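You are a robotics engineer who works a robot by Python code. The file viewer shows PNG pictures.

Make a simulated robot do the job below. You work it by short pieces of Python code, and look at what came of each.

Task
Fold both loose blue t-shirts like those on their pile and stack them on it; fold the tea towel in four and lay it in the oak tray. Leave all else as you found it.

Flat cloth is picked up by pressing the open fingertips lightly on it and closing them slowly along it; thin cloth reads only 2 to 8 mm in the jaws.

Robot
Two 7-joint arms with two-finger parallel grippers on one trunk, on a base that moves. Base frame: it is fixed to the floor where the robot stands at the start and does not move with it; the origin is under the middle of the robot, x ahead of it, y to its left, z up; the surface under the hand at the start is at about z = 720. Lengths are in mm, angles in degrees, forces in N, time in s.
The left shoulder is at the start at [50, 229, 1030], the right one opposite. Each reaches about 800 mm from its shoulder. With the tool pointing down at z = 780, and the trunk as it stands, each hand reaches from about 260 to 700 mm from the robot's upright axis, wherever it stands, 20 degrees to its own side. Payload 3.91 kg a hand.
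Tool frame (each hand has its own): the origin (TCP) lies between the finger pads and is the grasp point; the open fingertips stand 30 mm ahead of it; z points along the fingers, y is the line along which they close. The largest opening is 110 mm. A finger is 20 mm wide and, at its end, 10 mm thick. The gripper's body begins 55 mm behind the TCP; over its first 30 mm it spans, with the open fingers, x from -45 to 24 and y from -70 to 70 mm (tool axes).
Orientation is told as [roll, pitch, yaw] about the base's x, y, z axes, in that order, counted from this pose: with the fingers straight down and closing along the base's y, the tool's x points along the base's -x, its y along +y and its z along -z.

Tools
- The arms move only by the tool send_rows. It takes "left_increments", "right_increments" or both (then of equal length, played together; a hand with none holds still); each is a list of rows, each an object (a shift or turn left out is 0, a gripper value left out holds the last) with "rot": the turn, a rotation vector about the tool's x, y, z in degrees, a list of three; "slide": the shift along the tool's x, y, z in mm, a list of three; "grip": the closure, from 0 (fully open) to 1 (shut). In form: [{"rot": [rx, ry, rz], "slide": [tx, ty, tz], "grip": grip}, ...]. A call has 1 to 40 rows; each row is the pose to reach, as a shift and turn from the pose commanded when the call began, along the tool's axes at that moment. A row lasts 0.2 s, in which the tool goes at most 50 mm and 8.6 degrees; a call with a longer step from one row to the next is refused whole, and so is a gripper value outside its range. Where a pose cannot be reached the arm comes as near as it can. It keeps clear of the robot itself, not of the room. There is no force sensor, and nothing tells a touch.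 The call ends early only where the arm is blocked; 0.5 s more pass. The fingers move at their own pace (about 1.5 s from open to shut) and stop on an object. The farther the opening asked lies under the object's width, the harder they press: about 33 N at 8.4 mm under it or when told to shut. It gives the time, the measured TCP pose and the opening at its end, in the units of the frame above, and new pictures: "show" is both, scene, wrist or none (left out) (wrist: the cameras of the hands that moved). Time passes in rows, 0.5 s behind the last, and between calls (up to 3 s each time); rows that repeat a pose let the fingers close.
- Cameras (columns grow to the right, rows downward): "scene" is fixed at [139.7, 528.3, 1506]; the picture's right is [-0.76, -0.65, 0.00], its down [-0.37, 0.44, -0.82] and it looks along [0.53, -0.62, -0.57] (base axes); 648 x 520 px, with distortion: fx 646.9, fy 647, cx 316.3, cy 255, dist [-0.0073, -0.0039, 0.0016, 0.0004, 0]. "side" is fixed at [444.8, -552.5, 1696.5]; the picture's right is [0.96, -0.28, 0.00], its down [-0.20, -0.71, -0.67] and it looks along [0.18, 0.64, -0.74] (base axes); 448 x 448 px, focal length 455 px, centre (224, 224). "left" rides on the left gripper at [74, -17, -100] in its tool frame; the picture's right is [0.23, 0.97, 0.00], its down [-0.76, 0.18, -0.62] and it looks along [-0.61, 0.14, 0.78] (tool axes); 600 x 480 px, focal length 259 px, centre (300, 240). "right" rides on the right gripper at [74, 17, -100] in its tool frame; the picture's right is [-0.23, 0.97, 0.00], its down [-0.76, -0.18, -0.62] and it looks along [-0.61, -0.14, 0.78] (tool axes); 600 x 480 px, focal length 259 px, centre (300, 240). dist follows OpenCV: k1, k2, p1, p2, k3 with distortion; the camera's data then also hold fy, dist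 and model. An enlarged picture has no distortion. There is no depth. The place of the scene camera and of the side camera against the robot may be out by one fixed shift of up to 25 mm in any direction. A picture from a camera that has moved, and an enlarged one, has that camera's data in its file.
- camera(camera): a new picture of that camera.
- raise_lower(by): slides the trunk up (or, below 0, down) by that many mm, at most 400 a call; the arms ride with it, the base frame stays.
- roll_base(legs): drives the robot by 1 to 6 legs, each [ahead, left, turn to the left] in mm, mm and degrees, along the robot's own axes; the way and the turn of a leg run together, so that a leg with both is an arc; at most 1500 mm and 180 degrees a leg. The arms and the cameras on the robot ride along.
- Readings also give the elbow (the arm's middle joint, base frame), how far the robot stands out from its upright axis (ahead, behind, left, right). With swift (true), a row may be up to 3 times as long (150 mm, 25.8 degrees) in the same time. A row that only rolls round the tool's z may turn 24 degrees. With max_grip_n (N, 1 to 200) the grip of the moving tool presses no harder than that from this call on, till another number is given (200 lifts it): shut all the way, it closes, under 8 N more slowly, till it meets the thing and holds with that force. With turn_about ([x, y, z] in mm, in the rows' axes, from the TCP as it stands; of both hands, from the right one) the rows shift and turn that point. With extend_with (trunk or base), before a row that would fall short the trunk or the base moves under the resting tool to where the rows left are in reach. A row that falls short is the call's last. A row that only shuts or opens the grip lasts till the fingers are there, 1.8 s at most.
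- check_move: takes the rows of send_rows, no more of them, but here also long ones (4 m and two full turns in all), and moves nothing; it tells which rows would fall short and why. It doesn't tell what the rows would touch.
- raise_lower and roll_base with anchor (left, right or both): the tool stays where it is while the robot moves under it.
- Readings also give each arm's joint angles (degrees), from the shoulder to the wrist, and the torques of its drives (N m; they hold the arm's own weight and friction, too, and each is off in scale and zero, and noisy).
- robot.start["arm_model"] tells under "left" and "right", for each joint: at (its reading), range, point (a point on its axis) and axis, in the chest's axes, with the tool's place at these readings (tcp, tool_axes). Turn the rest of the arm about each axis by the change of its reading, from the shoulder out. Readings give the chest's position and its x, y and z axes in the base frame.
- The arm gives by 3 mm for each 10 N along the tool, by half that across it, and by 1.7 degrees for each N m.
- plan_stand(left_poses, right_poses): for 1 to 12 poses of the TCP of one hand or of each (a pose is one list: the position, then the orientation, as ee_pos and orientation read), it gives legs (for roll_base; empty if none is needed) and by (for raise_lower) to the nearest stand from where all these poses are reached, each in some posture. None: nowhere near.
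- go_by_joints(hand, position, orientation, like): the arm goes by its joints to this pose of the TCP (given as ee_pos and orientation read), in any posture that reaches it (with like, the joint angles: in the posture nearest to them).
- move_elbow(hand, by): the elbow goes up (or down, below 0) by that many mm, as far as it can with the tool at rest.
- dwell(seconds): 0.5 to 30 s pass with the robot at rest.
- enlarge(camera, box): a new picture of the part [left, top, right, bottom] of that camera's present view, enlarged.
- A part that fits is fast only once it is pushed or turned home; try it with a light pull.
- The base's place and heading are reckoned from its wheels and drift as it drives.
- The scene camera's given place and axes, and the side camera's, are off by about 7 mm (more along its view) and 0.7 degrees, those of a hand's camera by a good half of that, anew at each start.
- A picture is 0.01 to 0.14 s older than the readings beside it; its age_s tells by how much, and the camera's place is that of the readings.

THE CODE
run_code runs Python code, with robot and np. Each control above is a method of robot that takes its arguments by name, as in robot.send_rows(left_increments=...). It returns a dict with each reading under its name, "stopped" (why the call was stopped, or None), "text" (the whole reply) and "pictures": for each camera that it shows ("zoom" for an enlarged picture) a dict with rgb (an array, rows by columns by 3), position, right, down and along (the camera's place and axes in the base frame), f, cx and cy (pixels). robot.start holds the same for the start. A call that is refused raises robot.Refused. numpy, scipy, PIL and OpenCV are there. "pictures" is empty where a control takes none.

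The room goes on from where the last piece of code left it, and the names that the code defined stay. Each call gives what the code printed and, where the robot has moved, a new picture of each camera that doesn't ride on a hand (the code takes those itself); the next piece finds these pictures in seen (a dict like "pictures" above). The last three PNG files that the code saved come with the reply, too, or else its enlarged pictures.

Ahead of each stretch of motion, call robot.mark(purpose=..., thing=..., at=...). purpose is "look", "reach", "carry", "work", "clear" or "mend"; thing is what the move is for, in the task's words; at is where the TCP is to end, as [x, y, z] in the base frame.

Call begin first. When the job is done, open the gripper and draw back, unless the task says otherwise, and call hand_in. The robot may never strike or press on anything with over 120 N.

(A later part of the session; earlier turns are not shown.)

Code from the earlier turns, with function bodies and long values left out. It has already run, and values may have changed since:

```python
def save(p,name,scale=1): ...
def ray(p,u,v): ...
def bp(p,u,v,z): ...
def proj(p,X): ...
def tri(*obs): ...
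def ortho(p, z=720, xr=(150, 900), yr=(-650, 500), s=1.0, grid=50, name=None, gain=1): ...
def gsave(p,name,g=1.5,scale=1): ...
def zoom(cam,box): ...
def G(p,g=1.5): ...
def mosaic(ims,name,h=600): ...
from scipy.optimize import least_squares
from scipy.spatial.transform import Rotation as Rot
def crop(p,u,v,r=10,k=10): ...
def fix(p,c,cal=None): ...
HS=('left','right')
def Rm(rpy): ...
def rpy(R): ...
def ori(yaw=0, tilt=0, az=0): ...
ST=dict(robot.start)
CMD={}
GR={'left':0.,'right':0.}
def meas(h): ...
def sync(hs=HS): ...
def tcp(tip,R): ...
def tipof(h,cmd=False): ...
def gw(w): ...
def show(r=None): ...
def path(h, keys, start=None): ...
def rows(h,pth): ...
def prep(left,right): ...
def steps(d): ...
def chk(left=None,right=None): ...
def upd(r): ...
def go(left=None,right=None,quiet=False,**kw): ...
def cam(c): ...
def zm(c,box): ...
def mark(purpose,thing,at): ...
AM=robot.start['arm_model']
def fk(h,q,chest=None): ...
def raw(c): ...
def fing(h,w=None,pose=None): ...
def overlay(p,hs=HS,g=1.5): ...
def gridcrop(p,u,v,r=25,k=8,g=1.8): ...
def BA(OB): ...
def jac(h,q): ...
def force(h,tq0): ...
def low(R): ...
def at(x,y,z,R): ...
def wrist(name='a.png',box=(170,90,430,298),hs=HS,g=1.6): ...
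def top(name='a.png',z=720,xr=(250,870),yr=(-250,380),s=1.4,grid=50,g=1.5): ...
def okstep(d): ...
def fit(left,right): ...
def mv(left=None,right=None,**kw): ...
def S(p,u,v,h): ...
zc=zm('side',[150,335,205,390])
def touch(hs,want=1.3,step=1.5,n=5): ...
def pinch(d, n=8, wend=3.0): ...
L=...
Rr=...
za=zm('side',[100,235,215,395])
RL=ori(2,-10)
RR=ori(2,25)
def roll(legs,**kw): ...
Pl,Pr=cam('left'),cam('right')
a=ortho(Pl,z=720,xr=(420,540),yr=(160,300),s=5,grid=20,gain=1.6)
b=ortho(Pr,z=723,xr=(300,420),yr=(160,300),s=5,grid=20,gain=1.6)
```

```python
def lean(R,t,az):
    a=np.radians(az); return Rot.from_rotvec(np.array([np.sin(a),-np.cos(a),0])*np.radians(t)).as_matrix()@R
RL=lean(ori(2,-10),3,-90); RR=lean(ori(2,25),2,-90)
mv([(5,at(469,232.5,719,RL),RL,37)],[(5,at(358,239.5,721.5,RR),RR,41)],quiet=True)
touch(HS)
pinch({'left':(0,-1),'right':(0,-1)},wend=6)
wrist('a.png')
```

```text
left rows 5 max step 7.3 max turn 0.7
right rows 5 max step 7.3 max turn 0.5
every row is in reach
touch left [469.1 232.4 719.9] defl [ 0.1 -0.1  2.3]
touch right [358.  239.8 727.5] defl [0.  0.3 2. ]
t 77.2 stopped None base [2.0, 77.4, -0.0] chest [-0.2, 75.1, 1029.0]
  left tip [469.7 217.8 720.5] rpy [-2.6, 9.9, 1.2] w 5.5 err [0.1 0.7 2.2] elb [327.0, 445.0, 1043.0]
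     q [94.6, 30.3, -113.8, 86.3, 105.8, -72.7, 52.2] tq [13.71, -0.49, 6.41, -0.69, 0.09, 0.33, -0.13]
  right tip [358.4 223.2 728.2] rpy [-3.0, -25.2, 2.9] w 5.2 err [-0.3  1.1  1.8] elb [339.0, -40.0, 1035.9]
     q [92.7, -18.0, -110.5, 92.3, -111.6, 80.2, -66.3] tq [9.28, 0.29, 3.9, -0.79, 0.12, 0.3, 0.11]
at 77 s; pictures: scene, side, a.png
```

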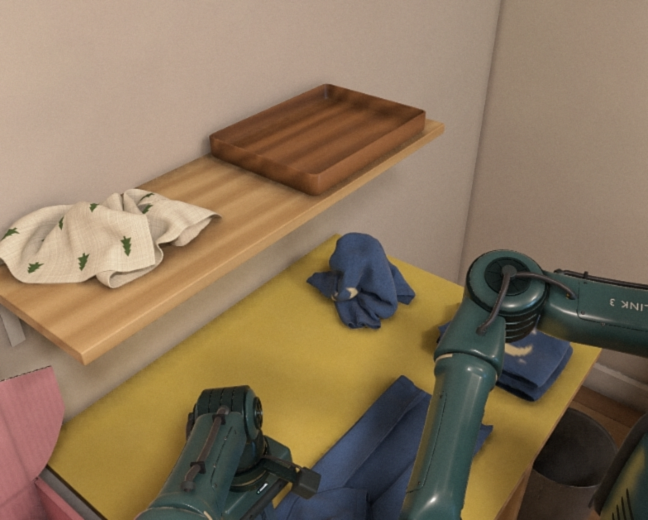

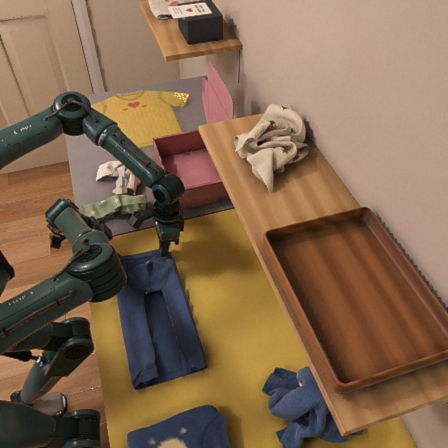

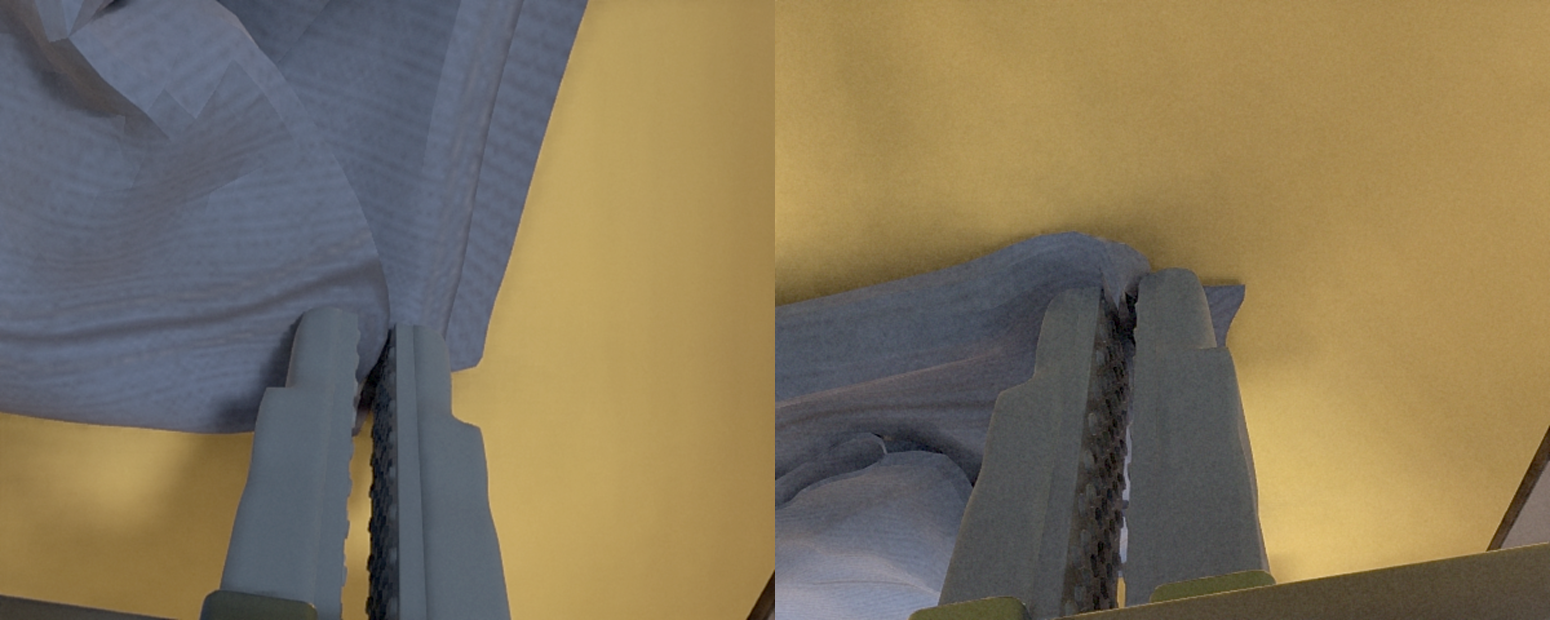

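```python
mark('work','blue t-shirt, fold in half',(480,-98,775))
A=lambda t:lean(ori(2,-10),t,90); B=lambda t:lean(ori(2,25),t,90)
mv([(2,(470,215,738),A(-3),0),(6,(471,192,800),A(0),0),(11,(473,132,850),A(4),0)],[(2,(358,220,745),B(-2),0),(6,(359,196,805),B(0),0),(11,(361,134,855),B(4),0)])
roll([[0,-150,0]])
mosaic([G(zoom('side',[80,220,260,400]),1.7),G(zoom('scene',[270,300,560,520]),1.7)],'a.png',700)
```

```text
left rows 11 max step 20.8 max turn 0.9
right rows 11 max step 21.2 max turn 0.9
every row is in reach
t 79.9 stopped None base [2.0, 77.4, -0.0] chest [0.2, 75.1, 1028.4]
  left tip [473.  132.  849.9] rpy [4.1, 9.8, 2.6] w 2.6 err [-0.   0.2 -0.1] elb [344.0, 364.1, 1111.1]
     q [107.0, 14.5, -108.5, 78.2, 116.0, -88.4, 60.9] tq [16.6, 1.13, 7.34, -2.03, 0.0, -0.08, -0.11]
  right tip [361.  133.4 855.6] rpy [3.1, -25.1, 0.5] w 2.9 err [-0.  -0.4  0.6] elb [350.0, -163.0, 1108.8]
     q [105.6, 5.4, -96.4, 117.3, -103.0, 84.9, -67.7] tq [10.98, 0.24, 5.44, -2.28, -0.36, 0.23, 0.12]
t 81.9 stopped None base [3.0, -74.8, -0.1] chest [1.0, -74.7, 1028.2]
  left tip [473.9 -17.6 849.8] rpy [4.1, 9.8, 2.6] w 2.6 err [0. 0. 0.] elb [343.9, 214.0, 1110.9]
     q [107.0, 14.6, -108.5, 78.3, 115.9, -88.4, 60.9] tq [16.19, 0.95, 7.41, -2.14, 0.1, -0.05, -0.13]
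  right tip [361.8 -16.  855.2] rpy [3.7, -25.1, 0.1] w 2.9 err [0. 0. 0.] elb [350.9, -315.1, 1108.9]
     q [105.4, 5.6, -96.4, 117.6, -103.4, 84.5, -67.3] tq [11.2, 0.41, 5.4, -2.17, -0.35, 0.25, 0.11]
stands out [560.0, 300.0, 360.0, 300.0]
at 82 s; pictures: scene, side, a.png
```

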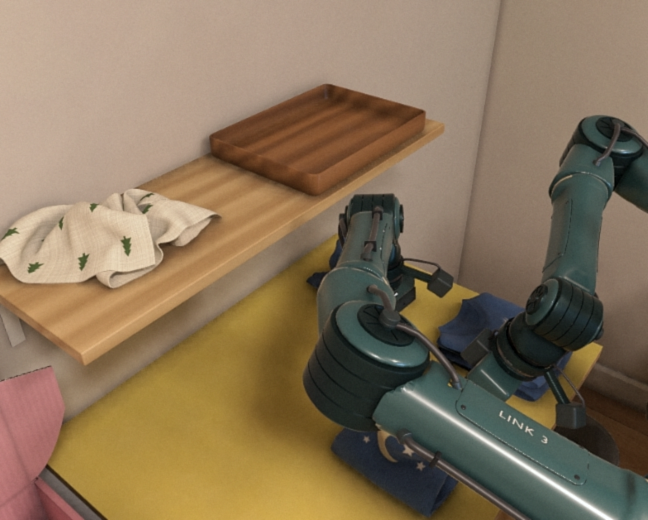

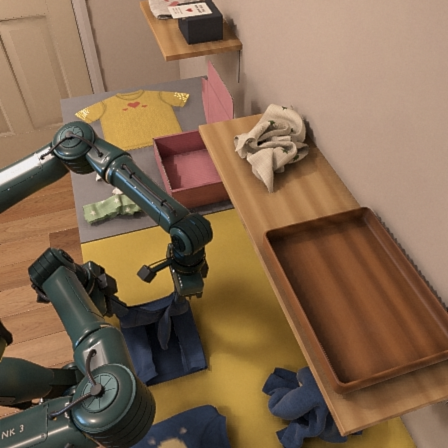

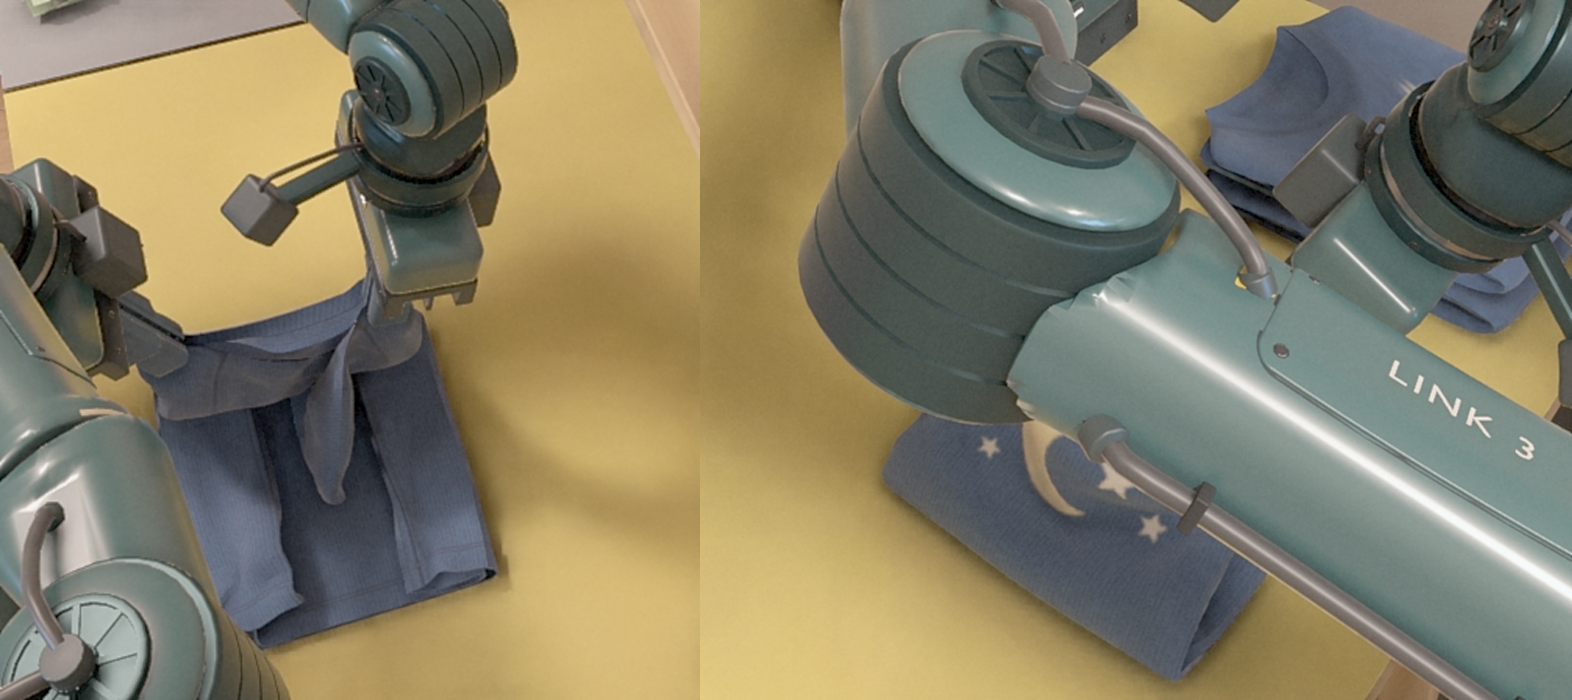

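```python
Pl,Pr=cam('left'),cam('right'); zs=zm('side',[110,270,220,380])
mosaic([G(zm('left',(50,0,550,400)),1.7),G(zm('right',(50,0,550,400)),1.7)],'a.png',720); mosaic([G(zs,1.8)],'b.png',800)
```

```text
at 82 s; pictures: a.png, b.png
```

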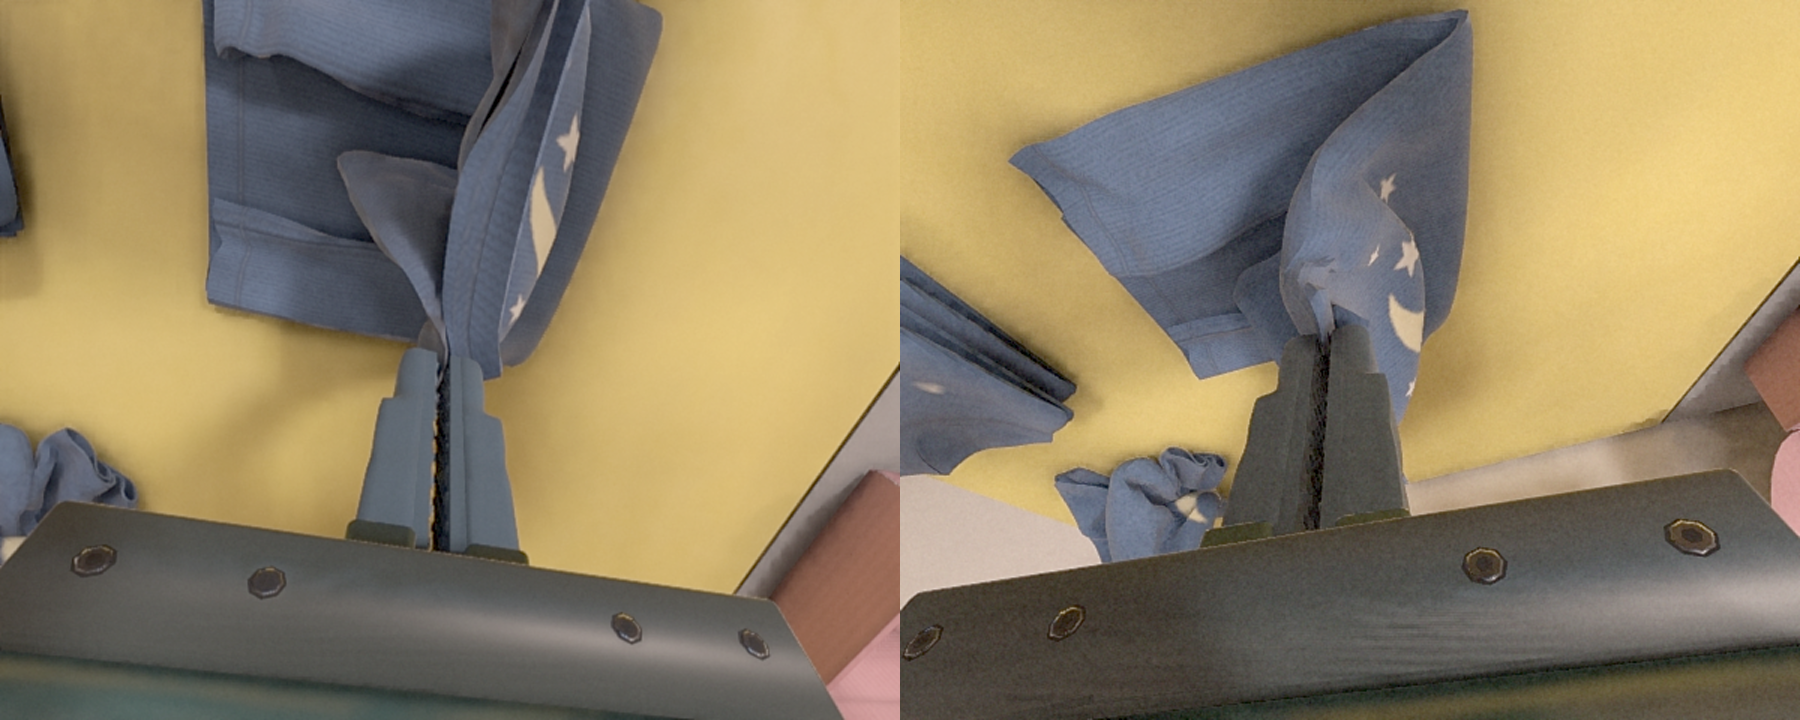

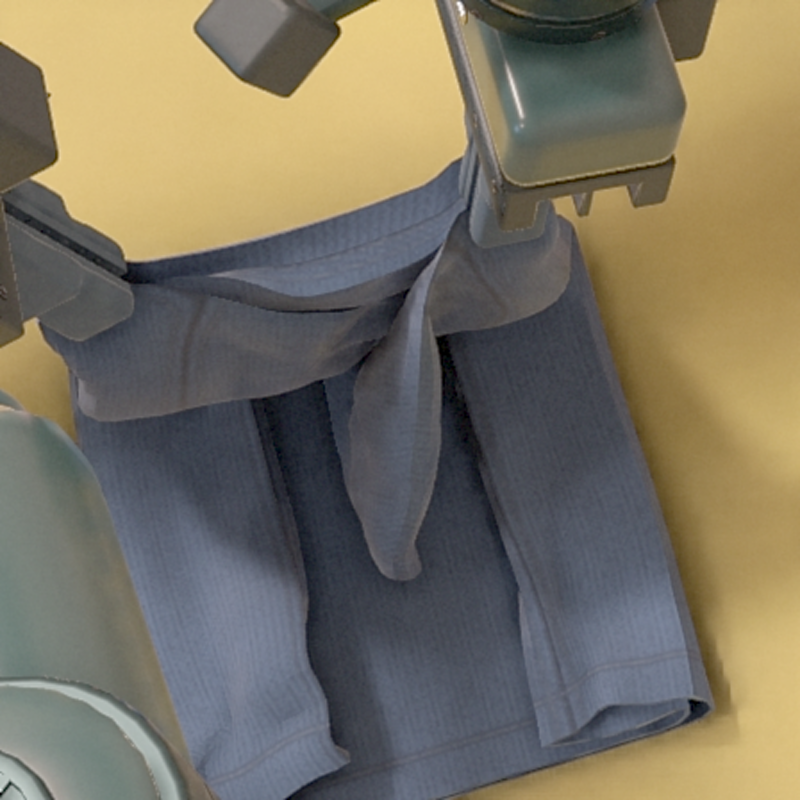

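```python
Hl=zm('left',(50,0,550,400));Hr=zm('right',(50,0,550,400))
print('sleeve tip',tri(S(Hl,340,157,720),S(zs,403,578,800),S(Hr,335,290,720)))
print('far hem',tri(S(Hl,208,300,720),S(zs,708,710,800),S(Hr,298,378,720)), bp(*S(Hl,208,300,720),722),bp(*S(Hr,298,378,720),725))
print('near hem',bp(*S(Hr,110,160,720),727))
print('fold near',bp(*S(Hr,567,12,720),730),'fold far',bp(*S(Hl,520,365,720),730))
top('b.png',xr=(250,620),s=1.5)
```

```text
sleeve tip (array([424.6, -69.1, 745.7]), [4.1, 3.1, 2.1])
far hem (array([ 506.2, -129.4,  731.4]), [5.0, 2.9, 3.8]) [ 505.30323411 -128.63605351  722.        ] [ 520.34411199 -135.96549631  725.        ]
near hem [ 347.24626178 -134.94871453  727.        ]
fold near [340.89847313  56.65693396 730.        ] fold far [502.40055696  48.79170689 730.        ]
at 82 s; pictures: b.png
```

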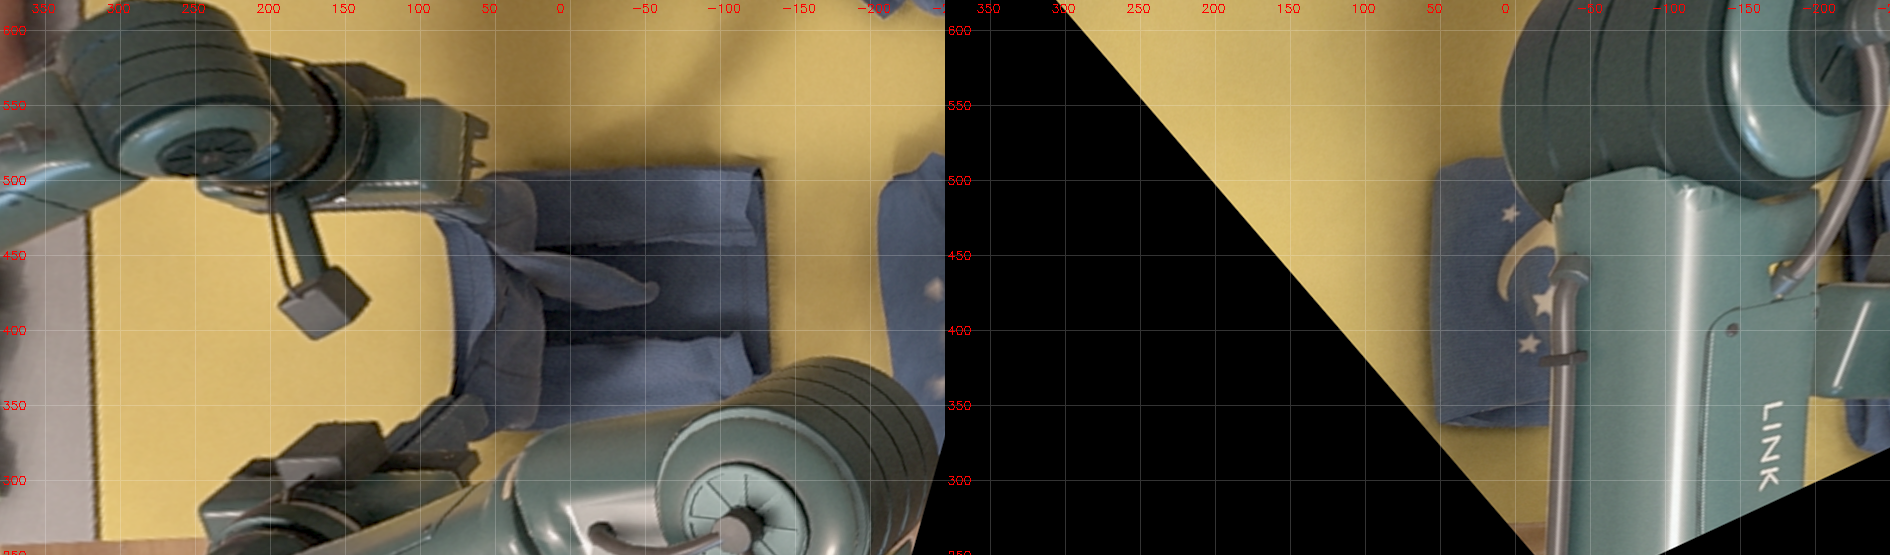

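```python
mark('work','blue t-shirt, fold in half',(482,-100,780))
mv([(3,(470,-40,836),A(10),0),(7,(484,-72,798),A(19),0),(11,(483,-92,752),A(24),0)],[(3,(358,-41,841),B(10),0),(7,(371,-75,803),B(19),0),(11,(370,-96,757),B(24),0)])
Hl=zm('left',(50,0,550,400));Hr=zm('right',(50,0,550,400))
mosaic([G(Hl,1.7),G(Hr,1.7)],'a.png',720);top('b.png',xr=(250,620),s=1.5)
```

```text
left rows 11 max step 17.0 max turn 2.4
right rows 11 max step 17.1 max turn 2.4
every row is in reach
t 84.5 stopped None base [3.0, -75.1, -0.1] chest [0.9, -75.3, 1029.5]
  left tip [482.4 -93.  752.3] rpy [24.4, 8.2, 5.8] w 2.6 err [-0.7 -0.9  0.3] elb [342.8, 47.8, 1035.2]
     q [93.0, -16.7, -119.0, 43.7, 109.6, -97.3, 60.3] tq [17.2, 1.03, 4.76, -2.48, -0.19, -0.35, -0.07]
  right tip [369.6 -96.6 756.3] rpy [25.4, -23.6, -8.9] w 2.9 err [-0.4 -0.5 -0.7] elb [314.9, -466.0, 1012.0]
     q [87.6, 34.9, -109.2, 134.2, -139.4, 62.8, -63.1] tq [10.2, -0.36, 5.01, 0.89, -0.46, -0.1, 0.2]
at 85 s; pictures: scene, side, a.png, b.png
```

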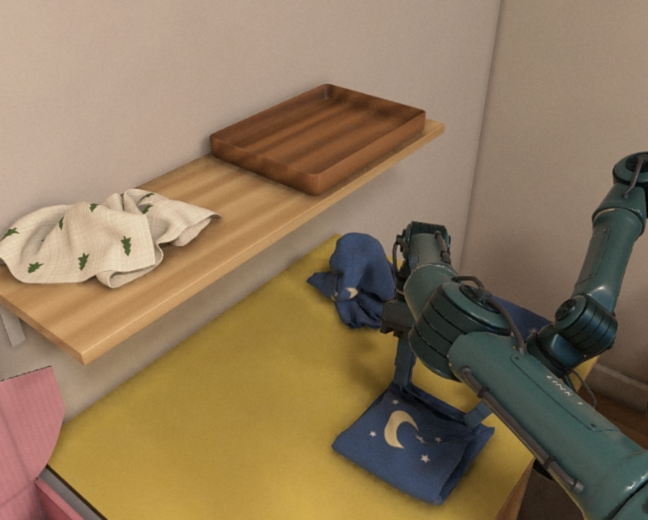

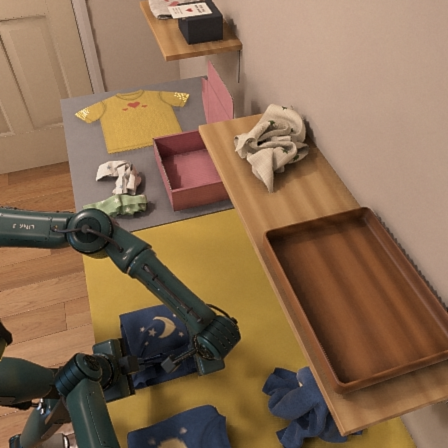

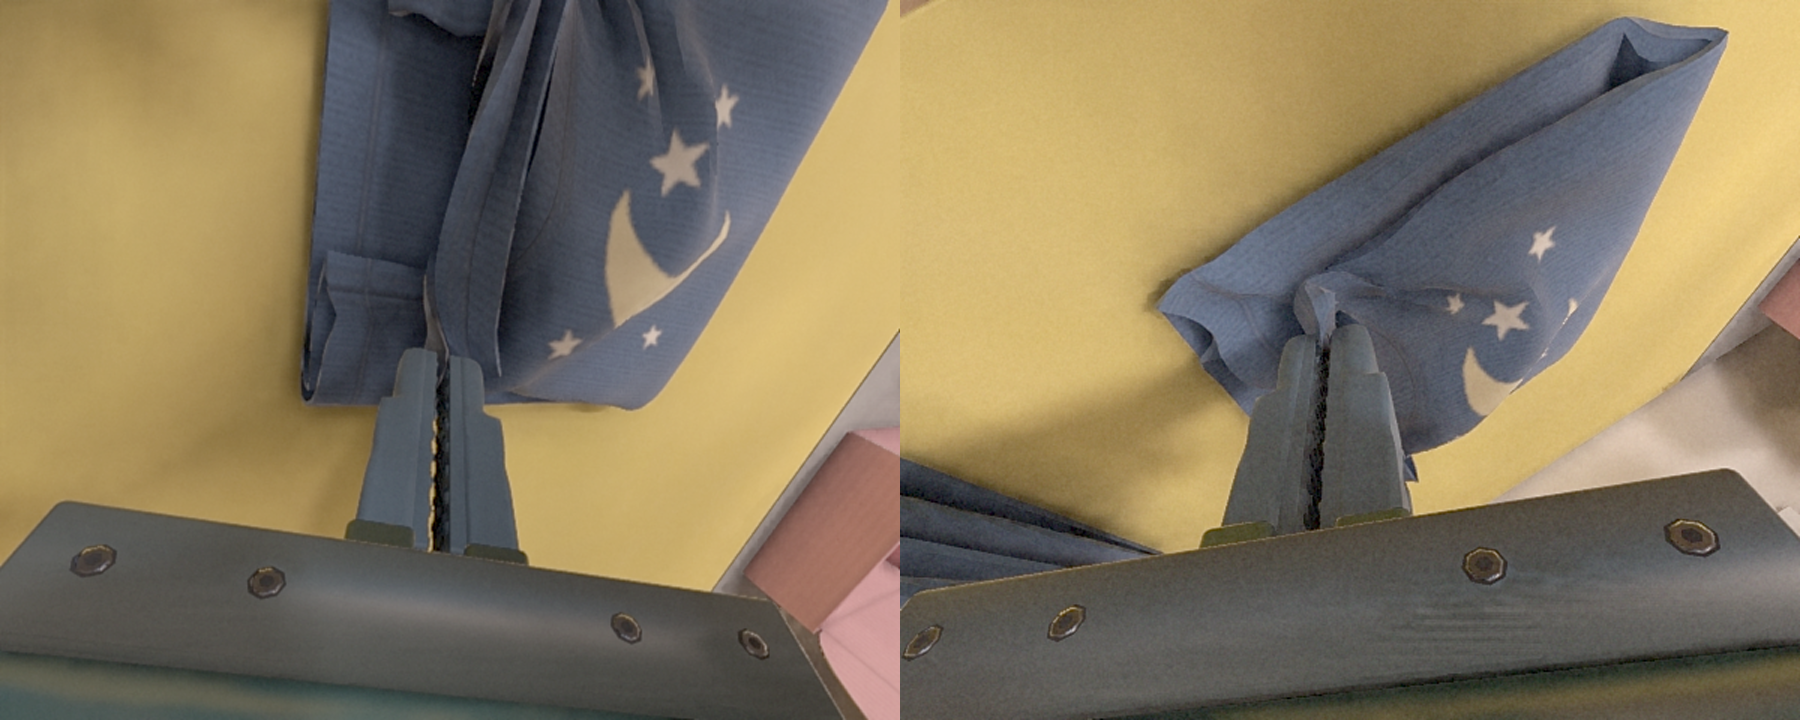

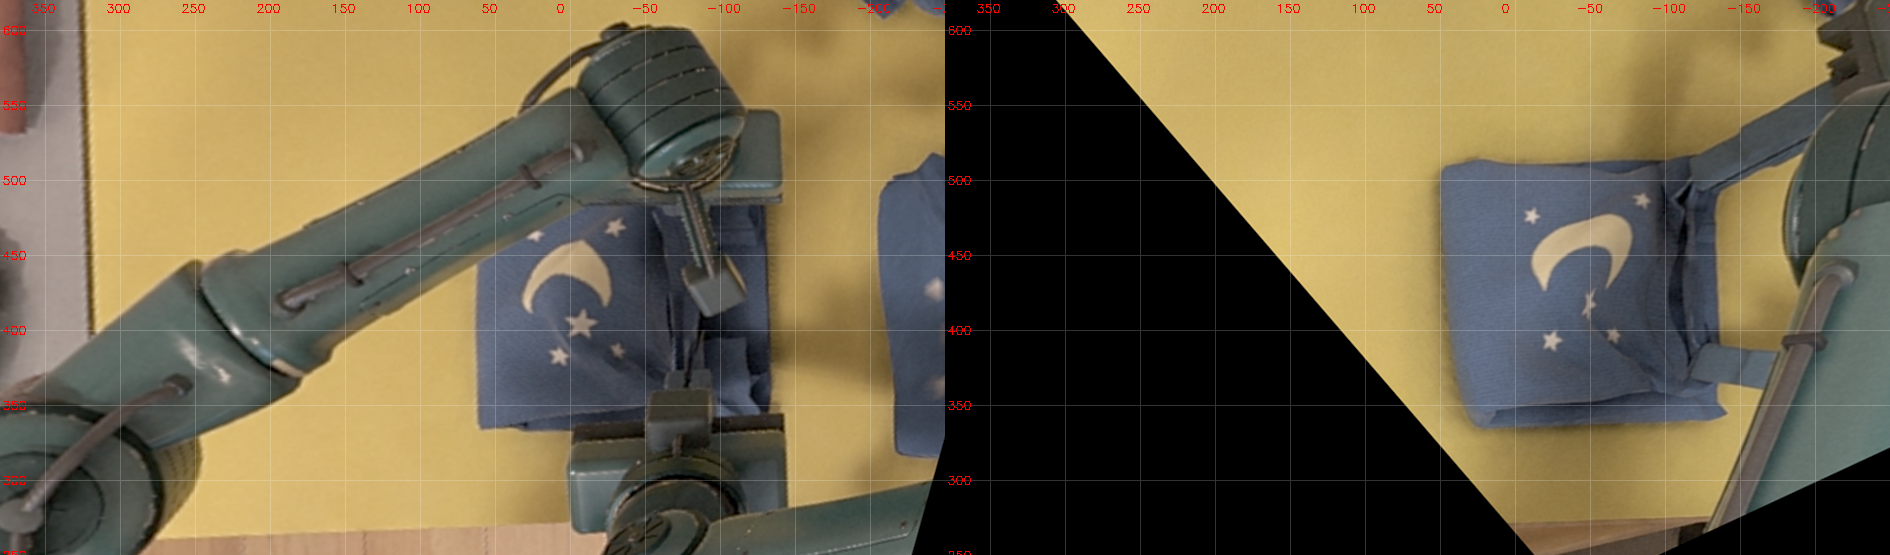

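```python
mark('clear','blue t-shirt, folded',(470,-130,860))
mv([(2,(481,-96,742),A(25),0),(4,(481,-103,740),A(25),16),(8,(481,-135,742),A(22),20),(13,(480,-120,810),A(8),30),(18,(480,40,880),ori(0,0),60)],
   [(2,(366,-99,747),B(25),0),(4,(365,-106,745),B(25),16),(8,(365,-138,747),B(22),20),(13,(368,-140,820),B(8),30),(18,(375,-120,860),ori(-20,10),50)])
top('b.png',xr=(250,620),s=1.5); zs=zm('side',[110,290,220,400]); zc=zm('scene',[320,360,510,520])
mosaic([G(zs,1.7),G(zc,1.7)],'a.png',700)
```

```text
left rows 21 max step 41.6 max turn 2.5
right rows 21 max step 16.4 max turn 5.0
left hand would fall short: row 9 (row 9: joint 2 at its end (1 is at the shoulder); short by 5.0 mm and 1.0 degrees; another posture of the arm reaches the last pose; with extend_with the robot looks for a place from which the rows are in reach)
Traceback (most recent call last):
  File "code38", line 3, in <module>
    mv([(2,(481,-96,742),A(25),0),(4,(481,-103,740),A(25),16),(8,(481,-135,742),A(22),20),(13,(480,-120,810),A(8),30),(18,(480,40,880),ori(0,0),60)],
    ~~^^^^^^^^^^^^^^^^^^^^^^^^^^^^^^^^^^^^^^^^^^^^^^^^^^^^^^^^^^^^^^^^^^^^^^^^^^^^^^^^^^^^^^^^^^^^^^^^^^^^^^^^^^^^^^^^^^^^^^^^^^^^^^^^^^^^^^^^^^^^^^^
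  File "code21", line 17, in mv
    if 'every row' not in r['text']: raise RuntimeError('not in reach')
                                     ^^^^^^^^^^^^^^^^^^^^^^^^^^^^^^^^^^
RuntimeError: not in reach
at 85 s; pictures: scene, side
```

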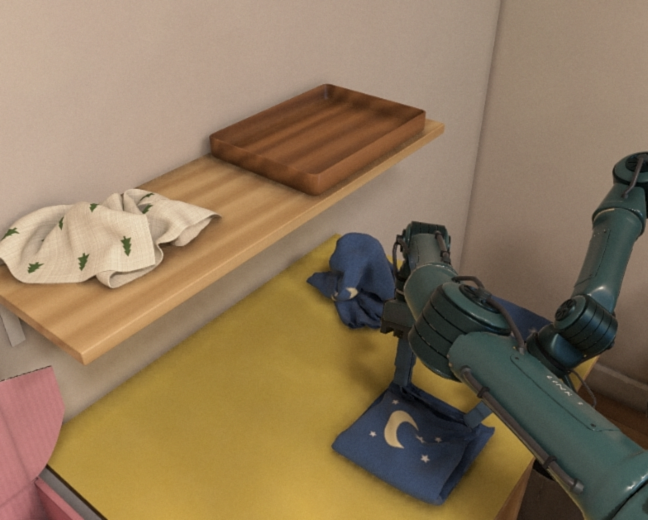

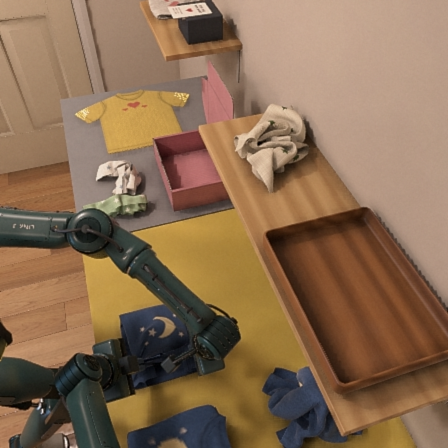

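```python
mark('clear','blue t-shirt, folded',(481,-112,815))
mv([(2,(481,-96,742),A(24),0),(4,(481,-103,740),A(21),16),(8,(481,-135,742),A(13),20),(11,(481,-132,770),A(8),36),(14,(481,-114,785),A(8),48)],
   [(2,(366,-99,747),B(25),0),(4,(365,-106,745),B(23),16),(8,(365,-138,747),B(16),20),(11,(367,-135,775),B(8),36),(14,(369,-117,790),B(8),48)])
Hl=zm('left',(50,0,550,400));Hr=zm('right',(50,0,550,400))
mosaic([G(Hl,1.7),G(Hr,1.7)],'a.png',720);zs=zm('side',[110,290,220,400]); zc=zm('scene',[320,360,510,520])
mosaic([G(zs,1.7),G(zc,1.7)],'b.png',700)
a=ortho(Hl,z=728,xr=(400,540),yr=(-170,-30),s=5,grid=20,gain=1.6);b=ortho(Hr,z=731,xr=(310,450),yr=(-170,-30),s=5,grid=20,gain=1.6)
mosaic([a,b],'c.png',700)
```

```text
left rows 14 max step 12.1 max turn 2.1
right rows 14 max step 12.4 max turn 3.0
every row is in reach
t 87.9 stopped None base [3.0, -75.1, -0.1] chest [1.0, -75.1, 1027.8]
  left tip [ 481.3 -114.9  784.4] rpy [8.4, 9.7, 3.4] w 48.1 err [ 0.4 -0.9 -0.6] elb [355.1, 98.9, 1062.0]
     q [97.7, -6.7, -110.6, 56.4, 113.4, -88.7, 61.6] tq [16.37, 1.19, 6.0, -2.5, 0.04, -0.27, -0.16]
  right tip [ 369.4 -117.5  789.3] rpy [7.7, -25.0, -1.5] w 47.6 err [ 0.4 -0.4 -0.7] elb [332.9, -430.0, 1065.0]
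     q [98.6, 27.3, -107.1, 133.2, -120.3, 76.2, -68.4] tq [10.54, 0.03, 4.82, -0.39, -0.5, 0.06, 0.13]
at 88 s; pictures: scene, side, a.png, b.png, c.png
```

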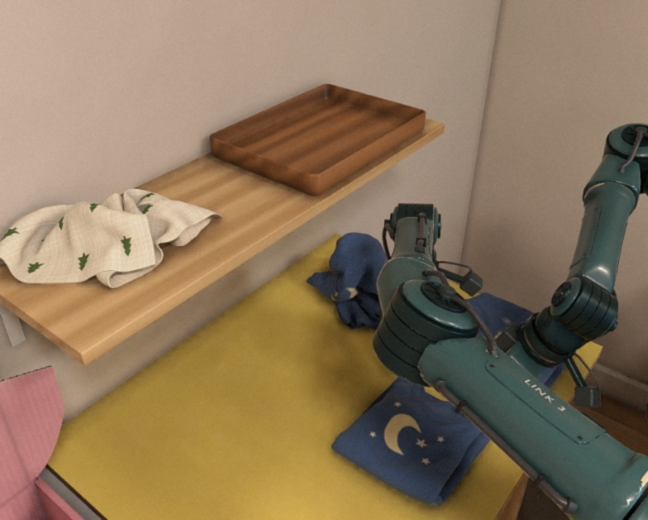

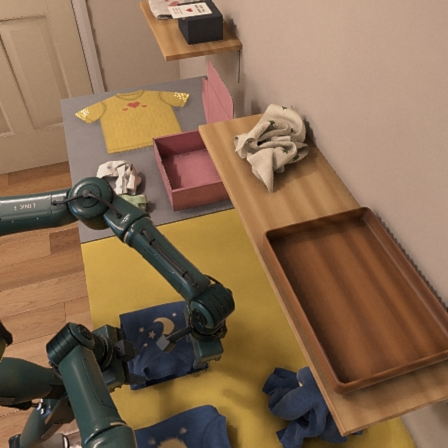

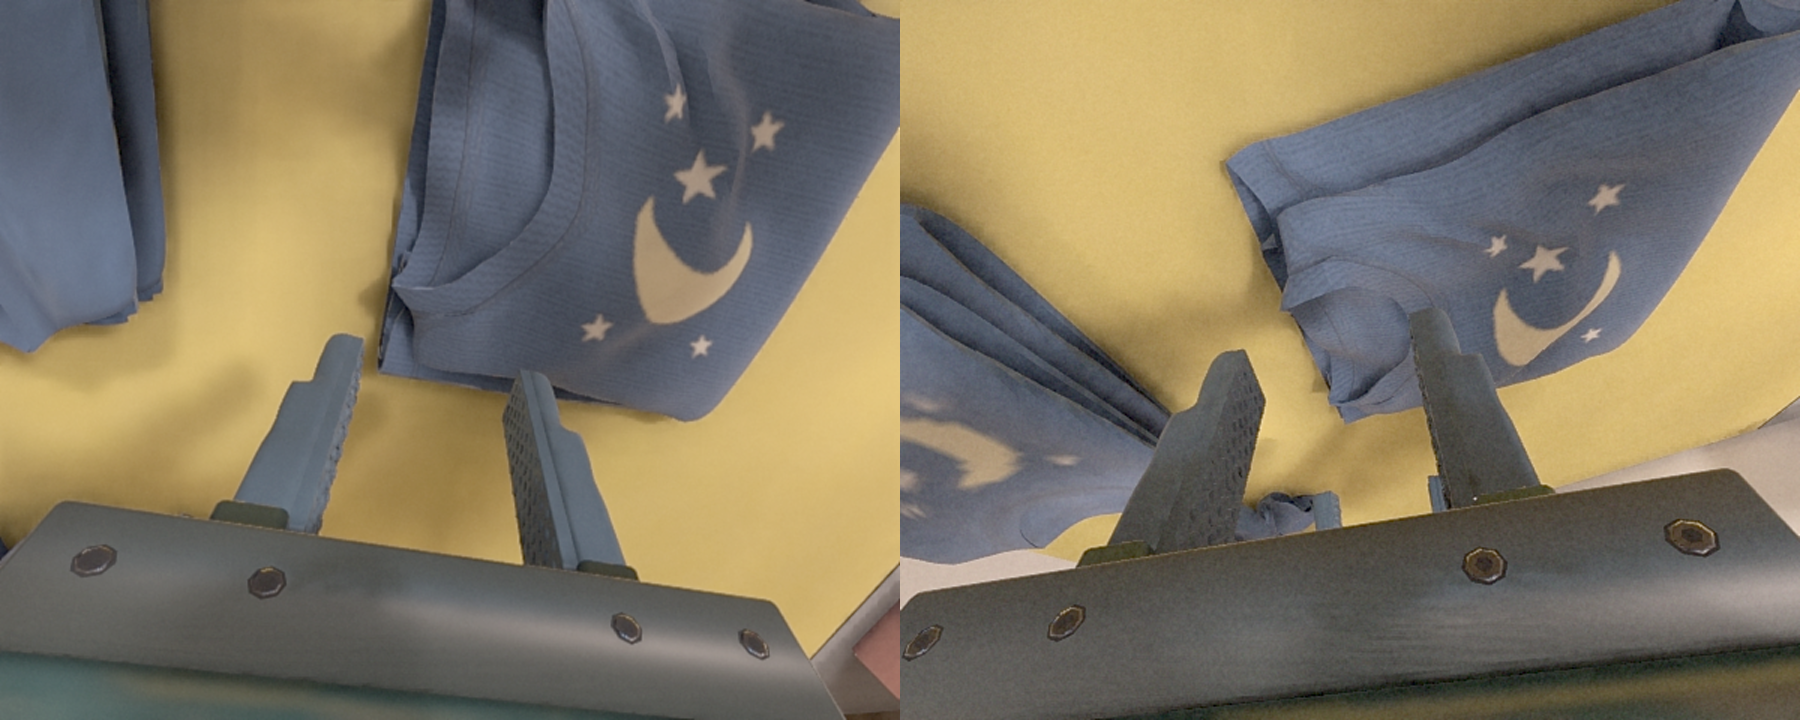

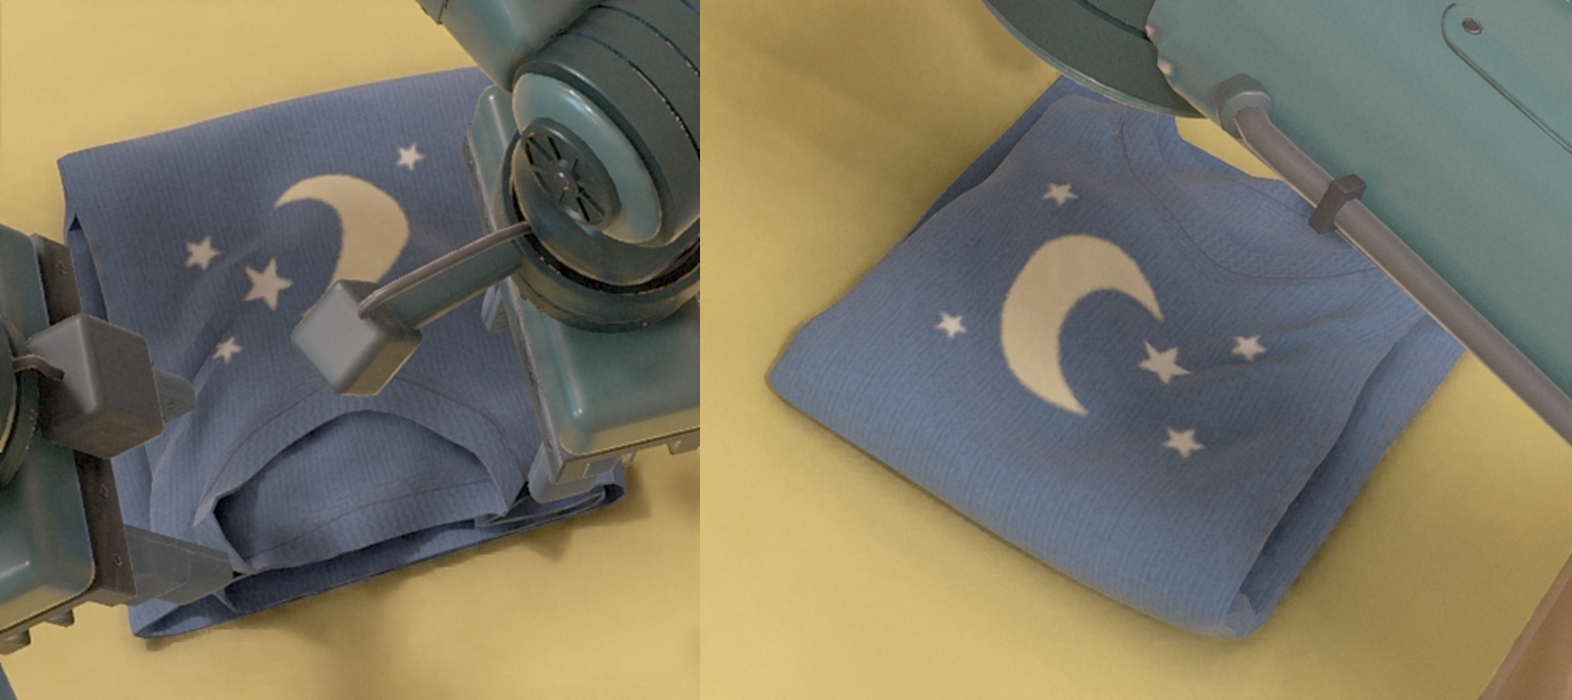

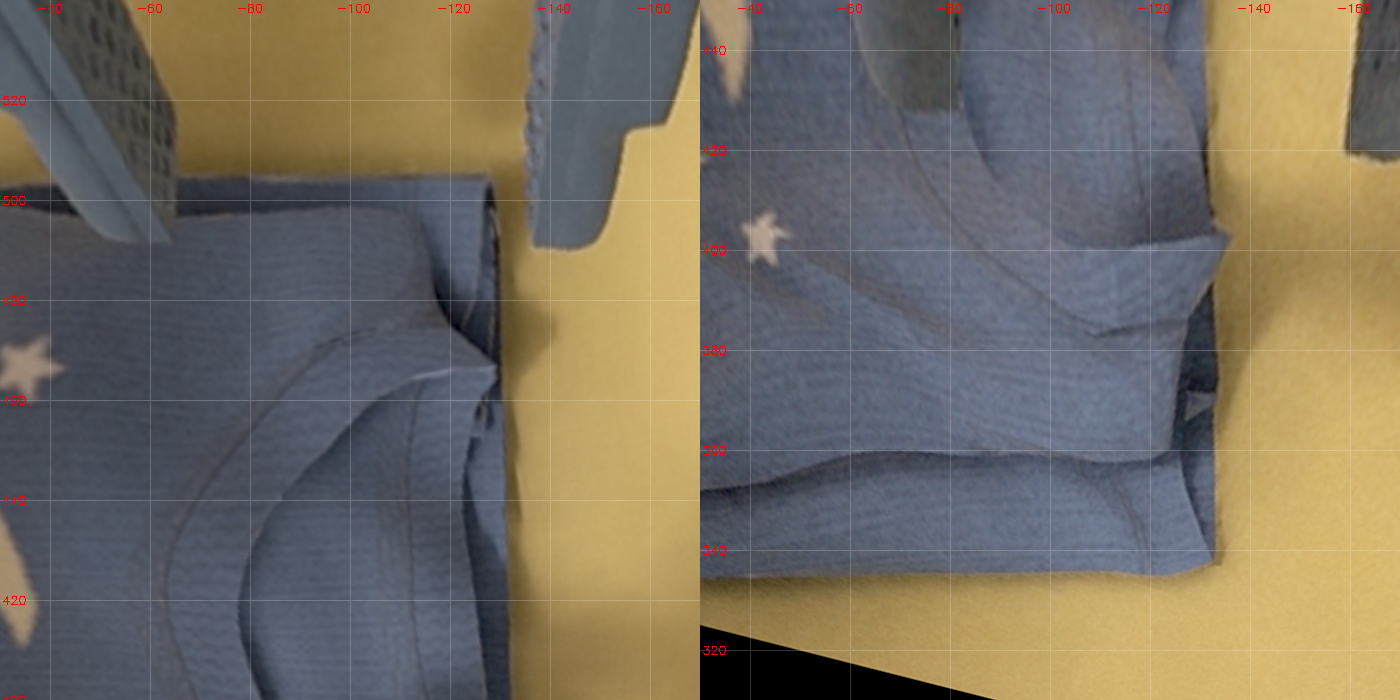

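```python
def scoop(d,thick,n=9,wend=8.,maxlean=22):
    # d: hand -> azimuth toward the inner finger, which stays put while the outer one slides along the table
    kw={}
    for h,az in d.items():
        p,R=CMD[h]; w0=110*(1-GR[h]); u=np.array([np.cos(np.radians(az)),np.sin(np.radians(az)),0]); sg=np.sign(R[:,1]@u)
        piv=p+30*R[:,2]+sg*R[:,1]*w0/2; l0=np.degrees(np.arcsin(sg*R[2,1])); out=[]
        for i in range(1,n+4):
            w=w0*max(0,1-i/n); ws=max(w0*max(0,1-(i-0.3)/n),wend)
            l=max(l0,min(maxlean,np.degrees(np.arcsin(min(1,thick/(ws+6))))))
            Q=lean(R,l-l0,az); out.append((tcp(piv-sg*Q[:,1]*ws/2,Q),Q,gw(w)))
        kw[h]=out
    r=chk(**kw)
    if 'every row' not in r['text']: raise RuntimeError('reach')
    return go(**kw)
mark('reach','folded blue t-shirt, collar end',(484,-111,752))
mv([(6,at(484,-111,722,A(7)),A(7),46)],[(6,at(370,-114,725,B(7)),B(7),46)],quiet=True)
touch(HS,want=1.6)
scoop({'left':90,'right':90},6.5)
wrist('a.png',box=(130,50,470,322))
```

```text
left rows 6 max step 14.8 max turn 0.2
right rows 6 max step 14.7 max turn 0.2
every row is in reach
touch left [ 483.6 -111.4  721.9] defl [-0.4 -0.4  1.6]
touch right [ 369.7 -114.   728. ] defl [-0.3  0.   2.2]
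left rows 12 max step 2.1 max turn 5.0
right rows 12 max step 2.1 max turn 5.0
every row is in reach
t 98.4 stopped None base [3.0, -75.1, -0.1] chest [0.4, -75.4, 1027.2]
  left tip [482.7 -94.  724.5] rpy [22.1, 8.5, 5.4] w 7.3 err [-0.7 -2.   2.8] elb [343.9, 52.1, 1017.8]
     q [90.1, -15.9, -119.0, 43.5, 108.5, -93.9, 59.8] tq [14.19, 1.01, 3.26, -2.33, -0.45, -0.04, -0.14]
  right tip [369.5 -95.9 729. ] rpy [24.3, -24.1, -8.3] w 8.6 err [-0.  -1.1  2.2] elb [318.7, -459.2, 997.0]
     q [85.3, 33.2, -112.1, 132.1, -143.9, 62.3, -61.8] tq [8.68, -0.74, 3.55, 1.02, -0.03, -0.2, 0.12]
at 98 s; pictures: scene, side, a.png
```

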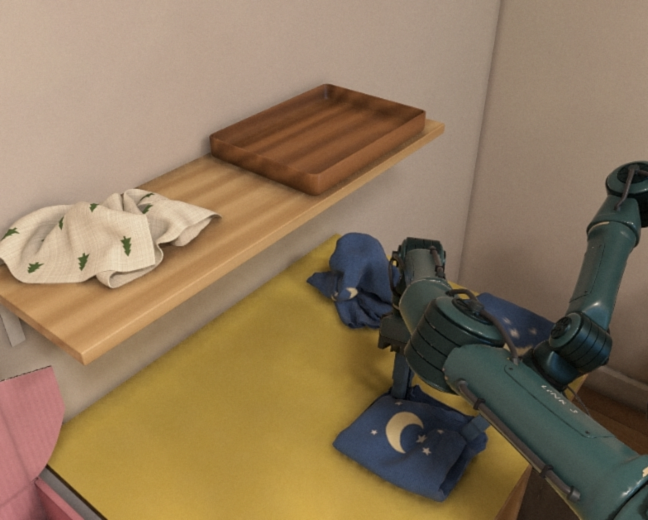

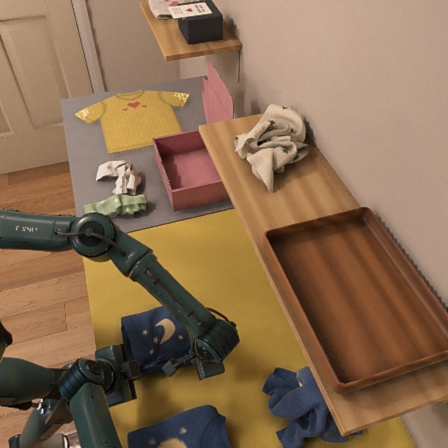

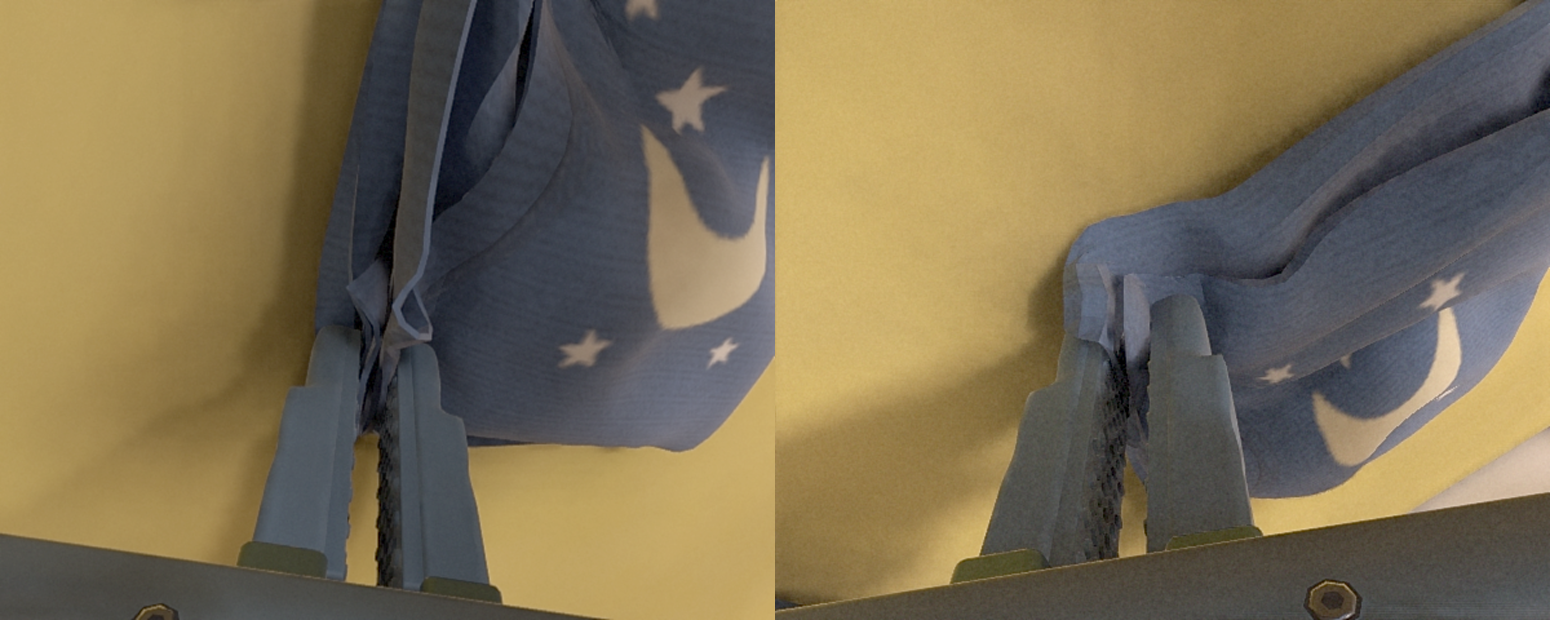

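```python
def ik(h,tip,R,q0,chest=None,wq=0.02):
    rg=np.array(AM[h]['range'],float); p=tcp(tip,R)
    def res(q):
        P_,Q,_=fk(h,q,chest); return np.r_[P_-p,200*Rot.from_matrix(Q.T@R).as_rotvec(),wq*(q-q0)]
    s=least_squares(res,np.clip(q0,rg[:,0]+1.1,rg[:,1]-1.1),bounds=(rg[:,0]+1,rg[:,1]-1))
    return s.x.round(0),round(float(np.linalg.norm(res(s.x)[:6])),1),fk(h,s.x,chest)[2].round(0)
Rz=lambda a:Rot.from_euler('z',a,degrees=True).as_matrix()
for by in(-75,-185):
  ch=((1,by,1028),np.eye(3))
  for tipx,z,l in((335,915,0),(420,850,5),(468,778,0),(468,778,20)):
    for h,y,F in(('left',-241,A),('right',-354,B)):
        q0=np.array(ST[h+'_joint angles']); q0[6]+=80 if h=='left' else -80
        q,e,pts=ik(h,(tipx,y,z),Rz(91)@F(l),q0,ch); print(by,h,tipx,l,q,e,'elb',pts[3],'wr',pts[5])
```

```text
-75 left 335 0 [ 135.  -12. -114.   88.  142.  -57.  171.] 0.0 elb [ 268.   72. 1235.] wr [ 334. -203. 1132.]
-75 right 335 0 [  55.   56.  -17.  137.  -71.  114. -171.] 127.6 elb [ 206. -559.  942.] wr [ 276. -351. 1147.]
-75 left 420 5 [ 103.  -10. -100.   68.  114.  -75.  168.] 0.0 elb [ 346.   83. 1092.] wr [ 438. -202. 1066.]
-75 right 420 5 [ 136.   57. -146.  134. -106.   47. -171.] 152.4 elb [ 185. -559. 1144.] wr [ 325. -326. 1016.]
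-75 left 468 0 [  96.  -13. -106.   60.  107.  -69.  162.] 0.0 elb [ 348.   67. 1052.] wr [ 467. -203.  995.]
-75 right 468 0 [ 120.   56. -146.  122. -125.   32. -171.] 132.7 elb [ 217. -555. 1104.] wr [ 364. -355.  935.]
-75 left 468 20 [ 85. -22. -90.  28. 108. -90. 144.] 4.3 elb [ 330.   19. 1002.] wr [ 537. -197.  982.]
-75 right 468 20 [ 121.   51. -146.  120. -107.   36. -171.] 175.1 elb [ 235. -537. 1121.] wr [ 378. -338.  947.]
-185 left 335 0 [ 137.    7. -116.  108.  136.  -54.  171.] 0.0 elb [ 268.   66. 1249.] wr [ 334. -203. 1132.]
-185 right 335 0 [  60.   41.  -28.  136.  -78.  114. -171.] 72.8 elb [ 267. -612.  925.] wr [ 292. -400. 1137.]
-185 left 420 5 [ 105.   11. -101.   90.  112.  -73.  168.] 0.0 elb [ 350.   83. 1103.] wr [ 438. -202. 1066.]
-185 right 420 5 [ 137.   42. -146.  132.  -99.   31. -171.] 107.5 elb [ 225. -615. 1188.] wr [ 333. -391. 1018.]
-185 left 468 0 [  98.    8. -107.   82.  103.  -66.  164.] 0.0 elb [ 358.   68. 1065.] wr [ 467. -203.  995.]
-185 right 468 0 [ 122.   40. -146.  121. -113.   24. -171.] 90.8 elb [ 267. -606. 1143.] wr [ 377. -403.  951.]
-185 left 468 20 [  92.    2. -104.   59.  121.  -82.  147.] 0.0 elb [ 361.   33. 1034.] wr [ 542. -201.  982.]
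-185 right 468 20 [ 122.   37. -146.  119.  -98.   25. -171.] 140.6 elb [ 277. -590. 1149.] wr [ 385. -391.  951.]
at 98 s; pictures: none, as the robot has not moved
```

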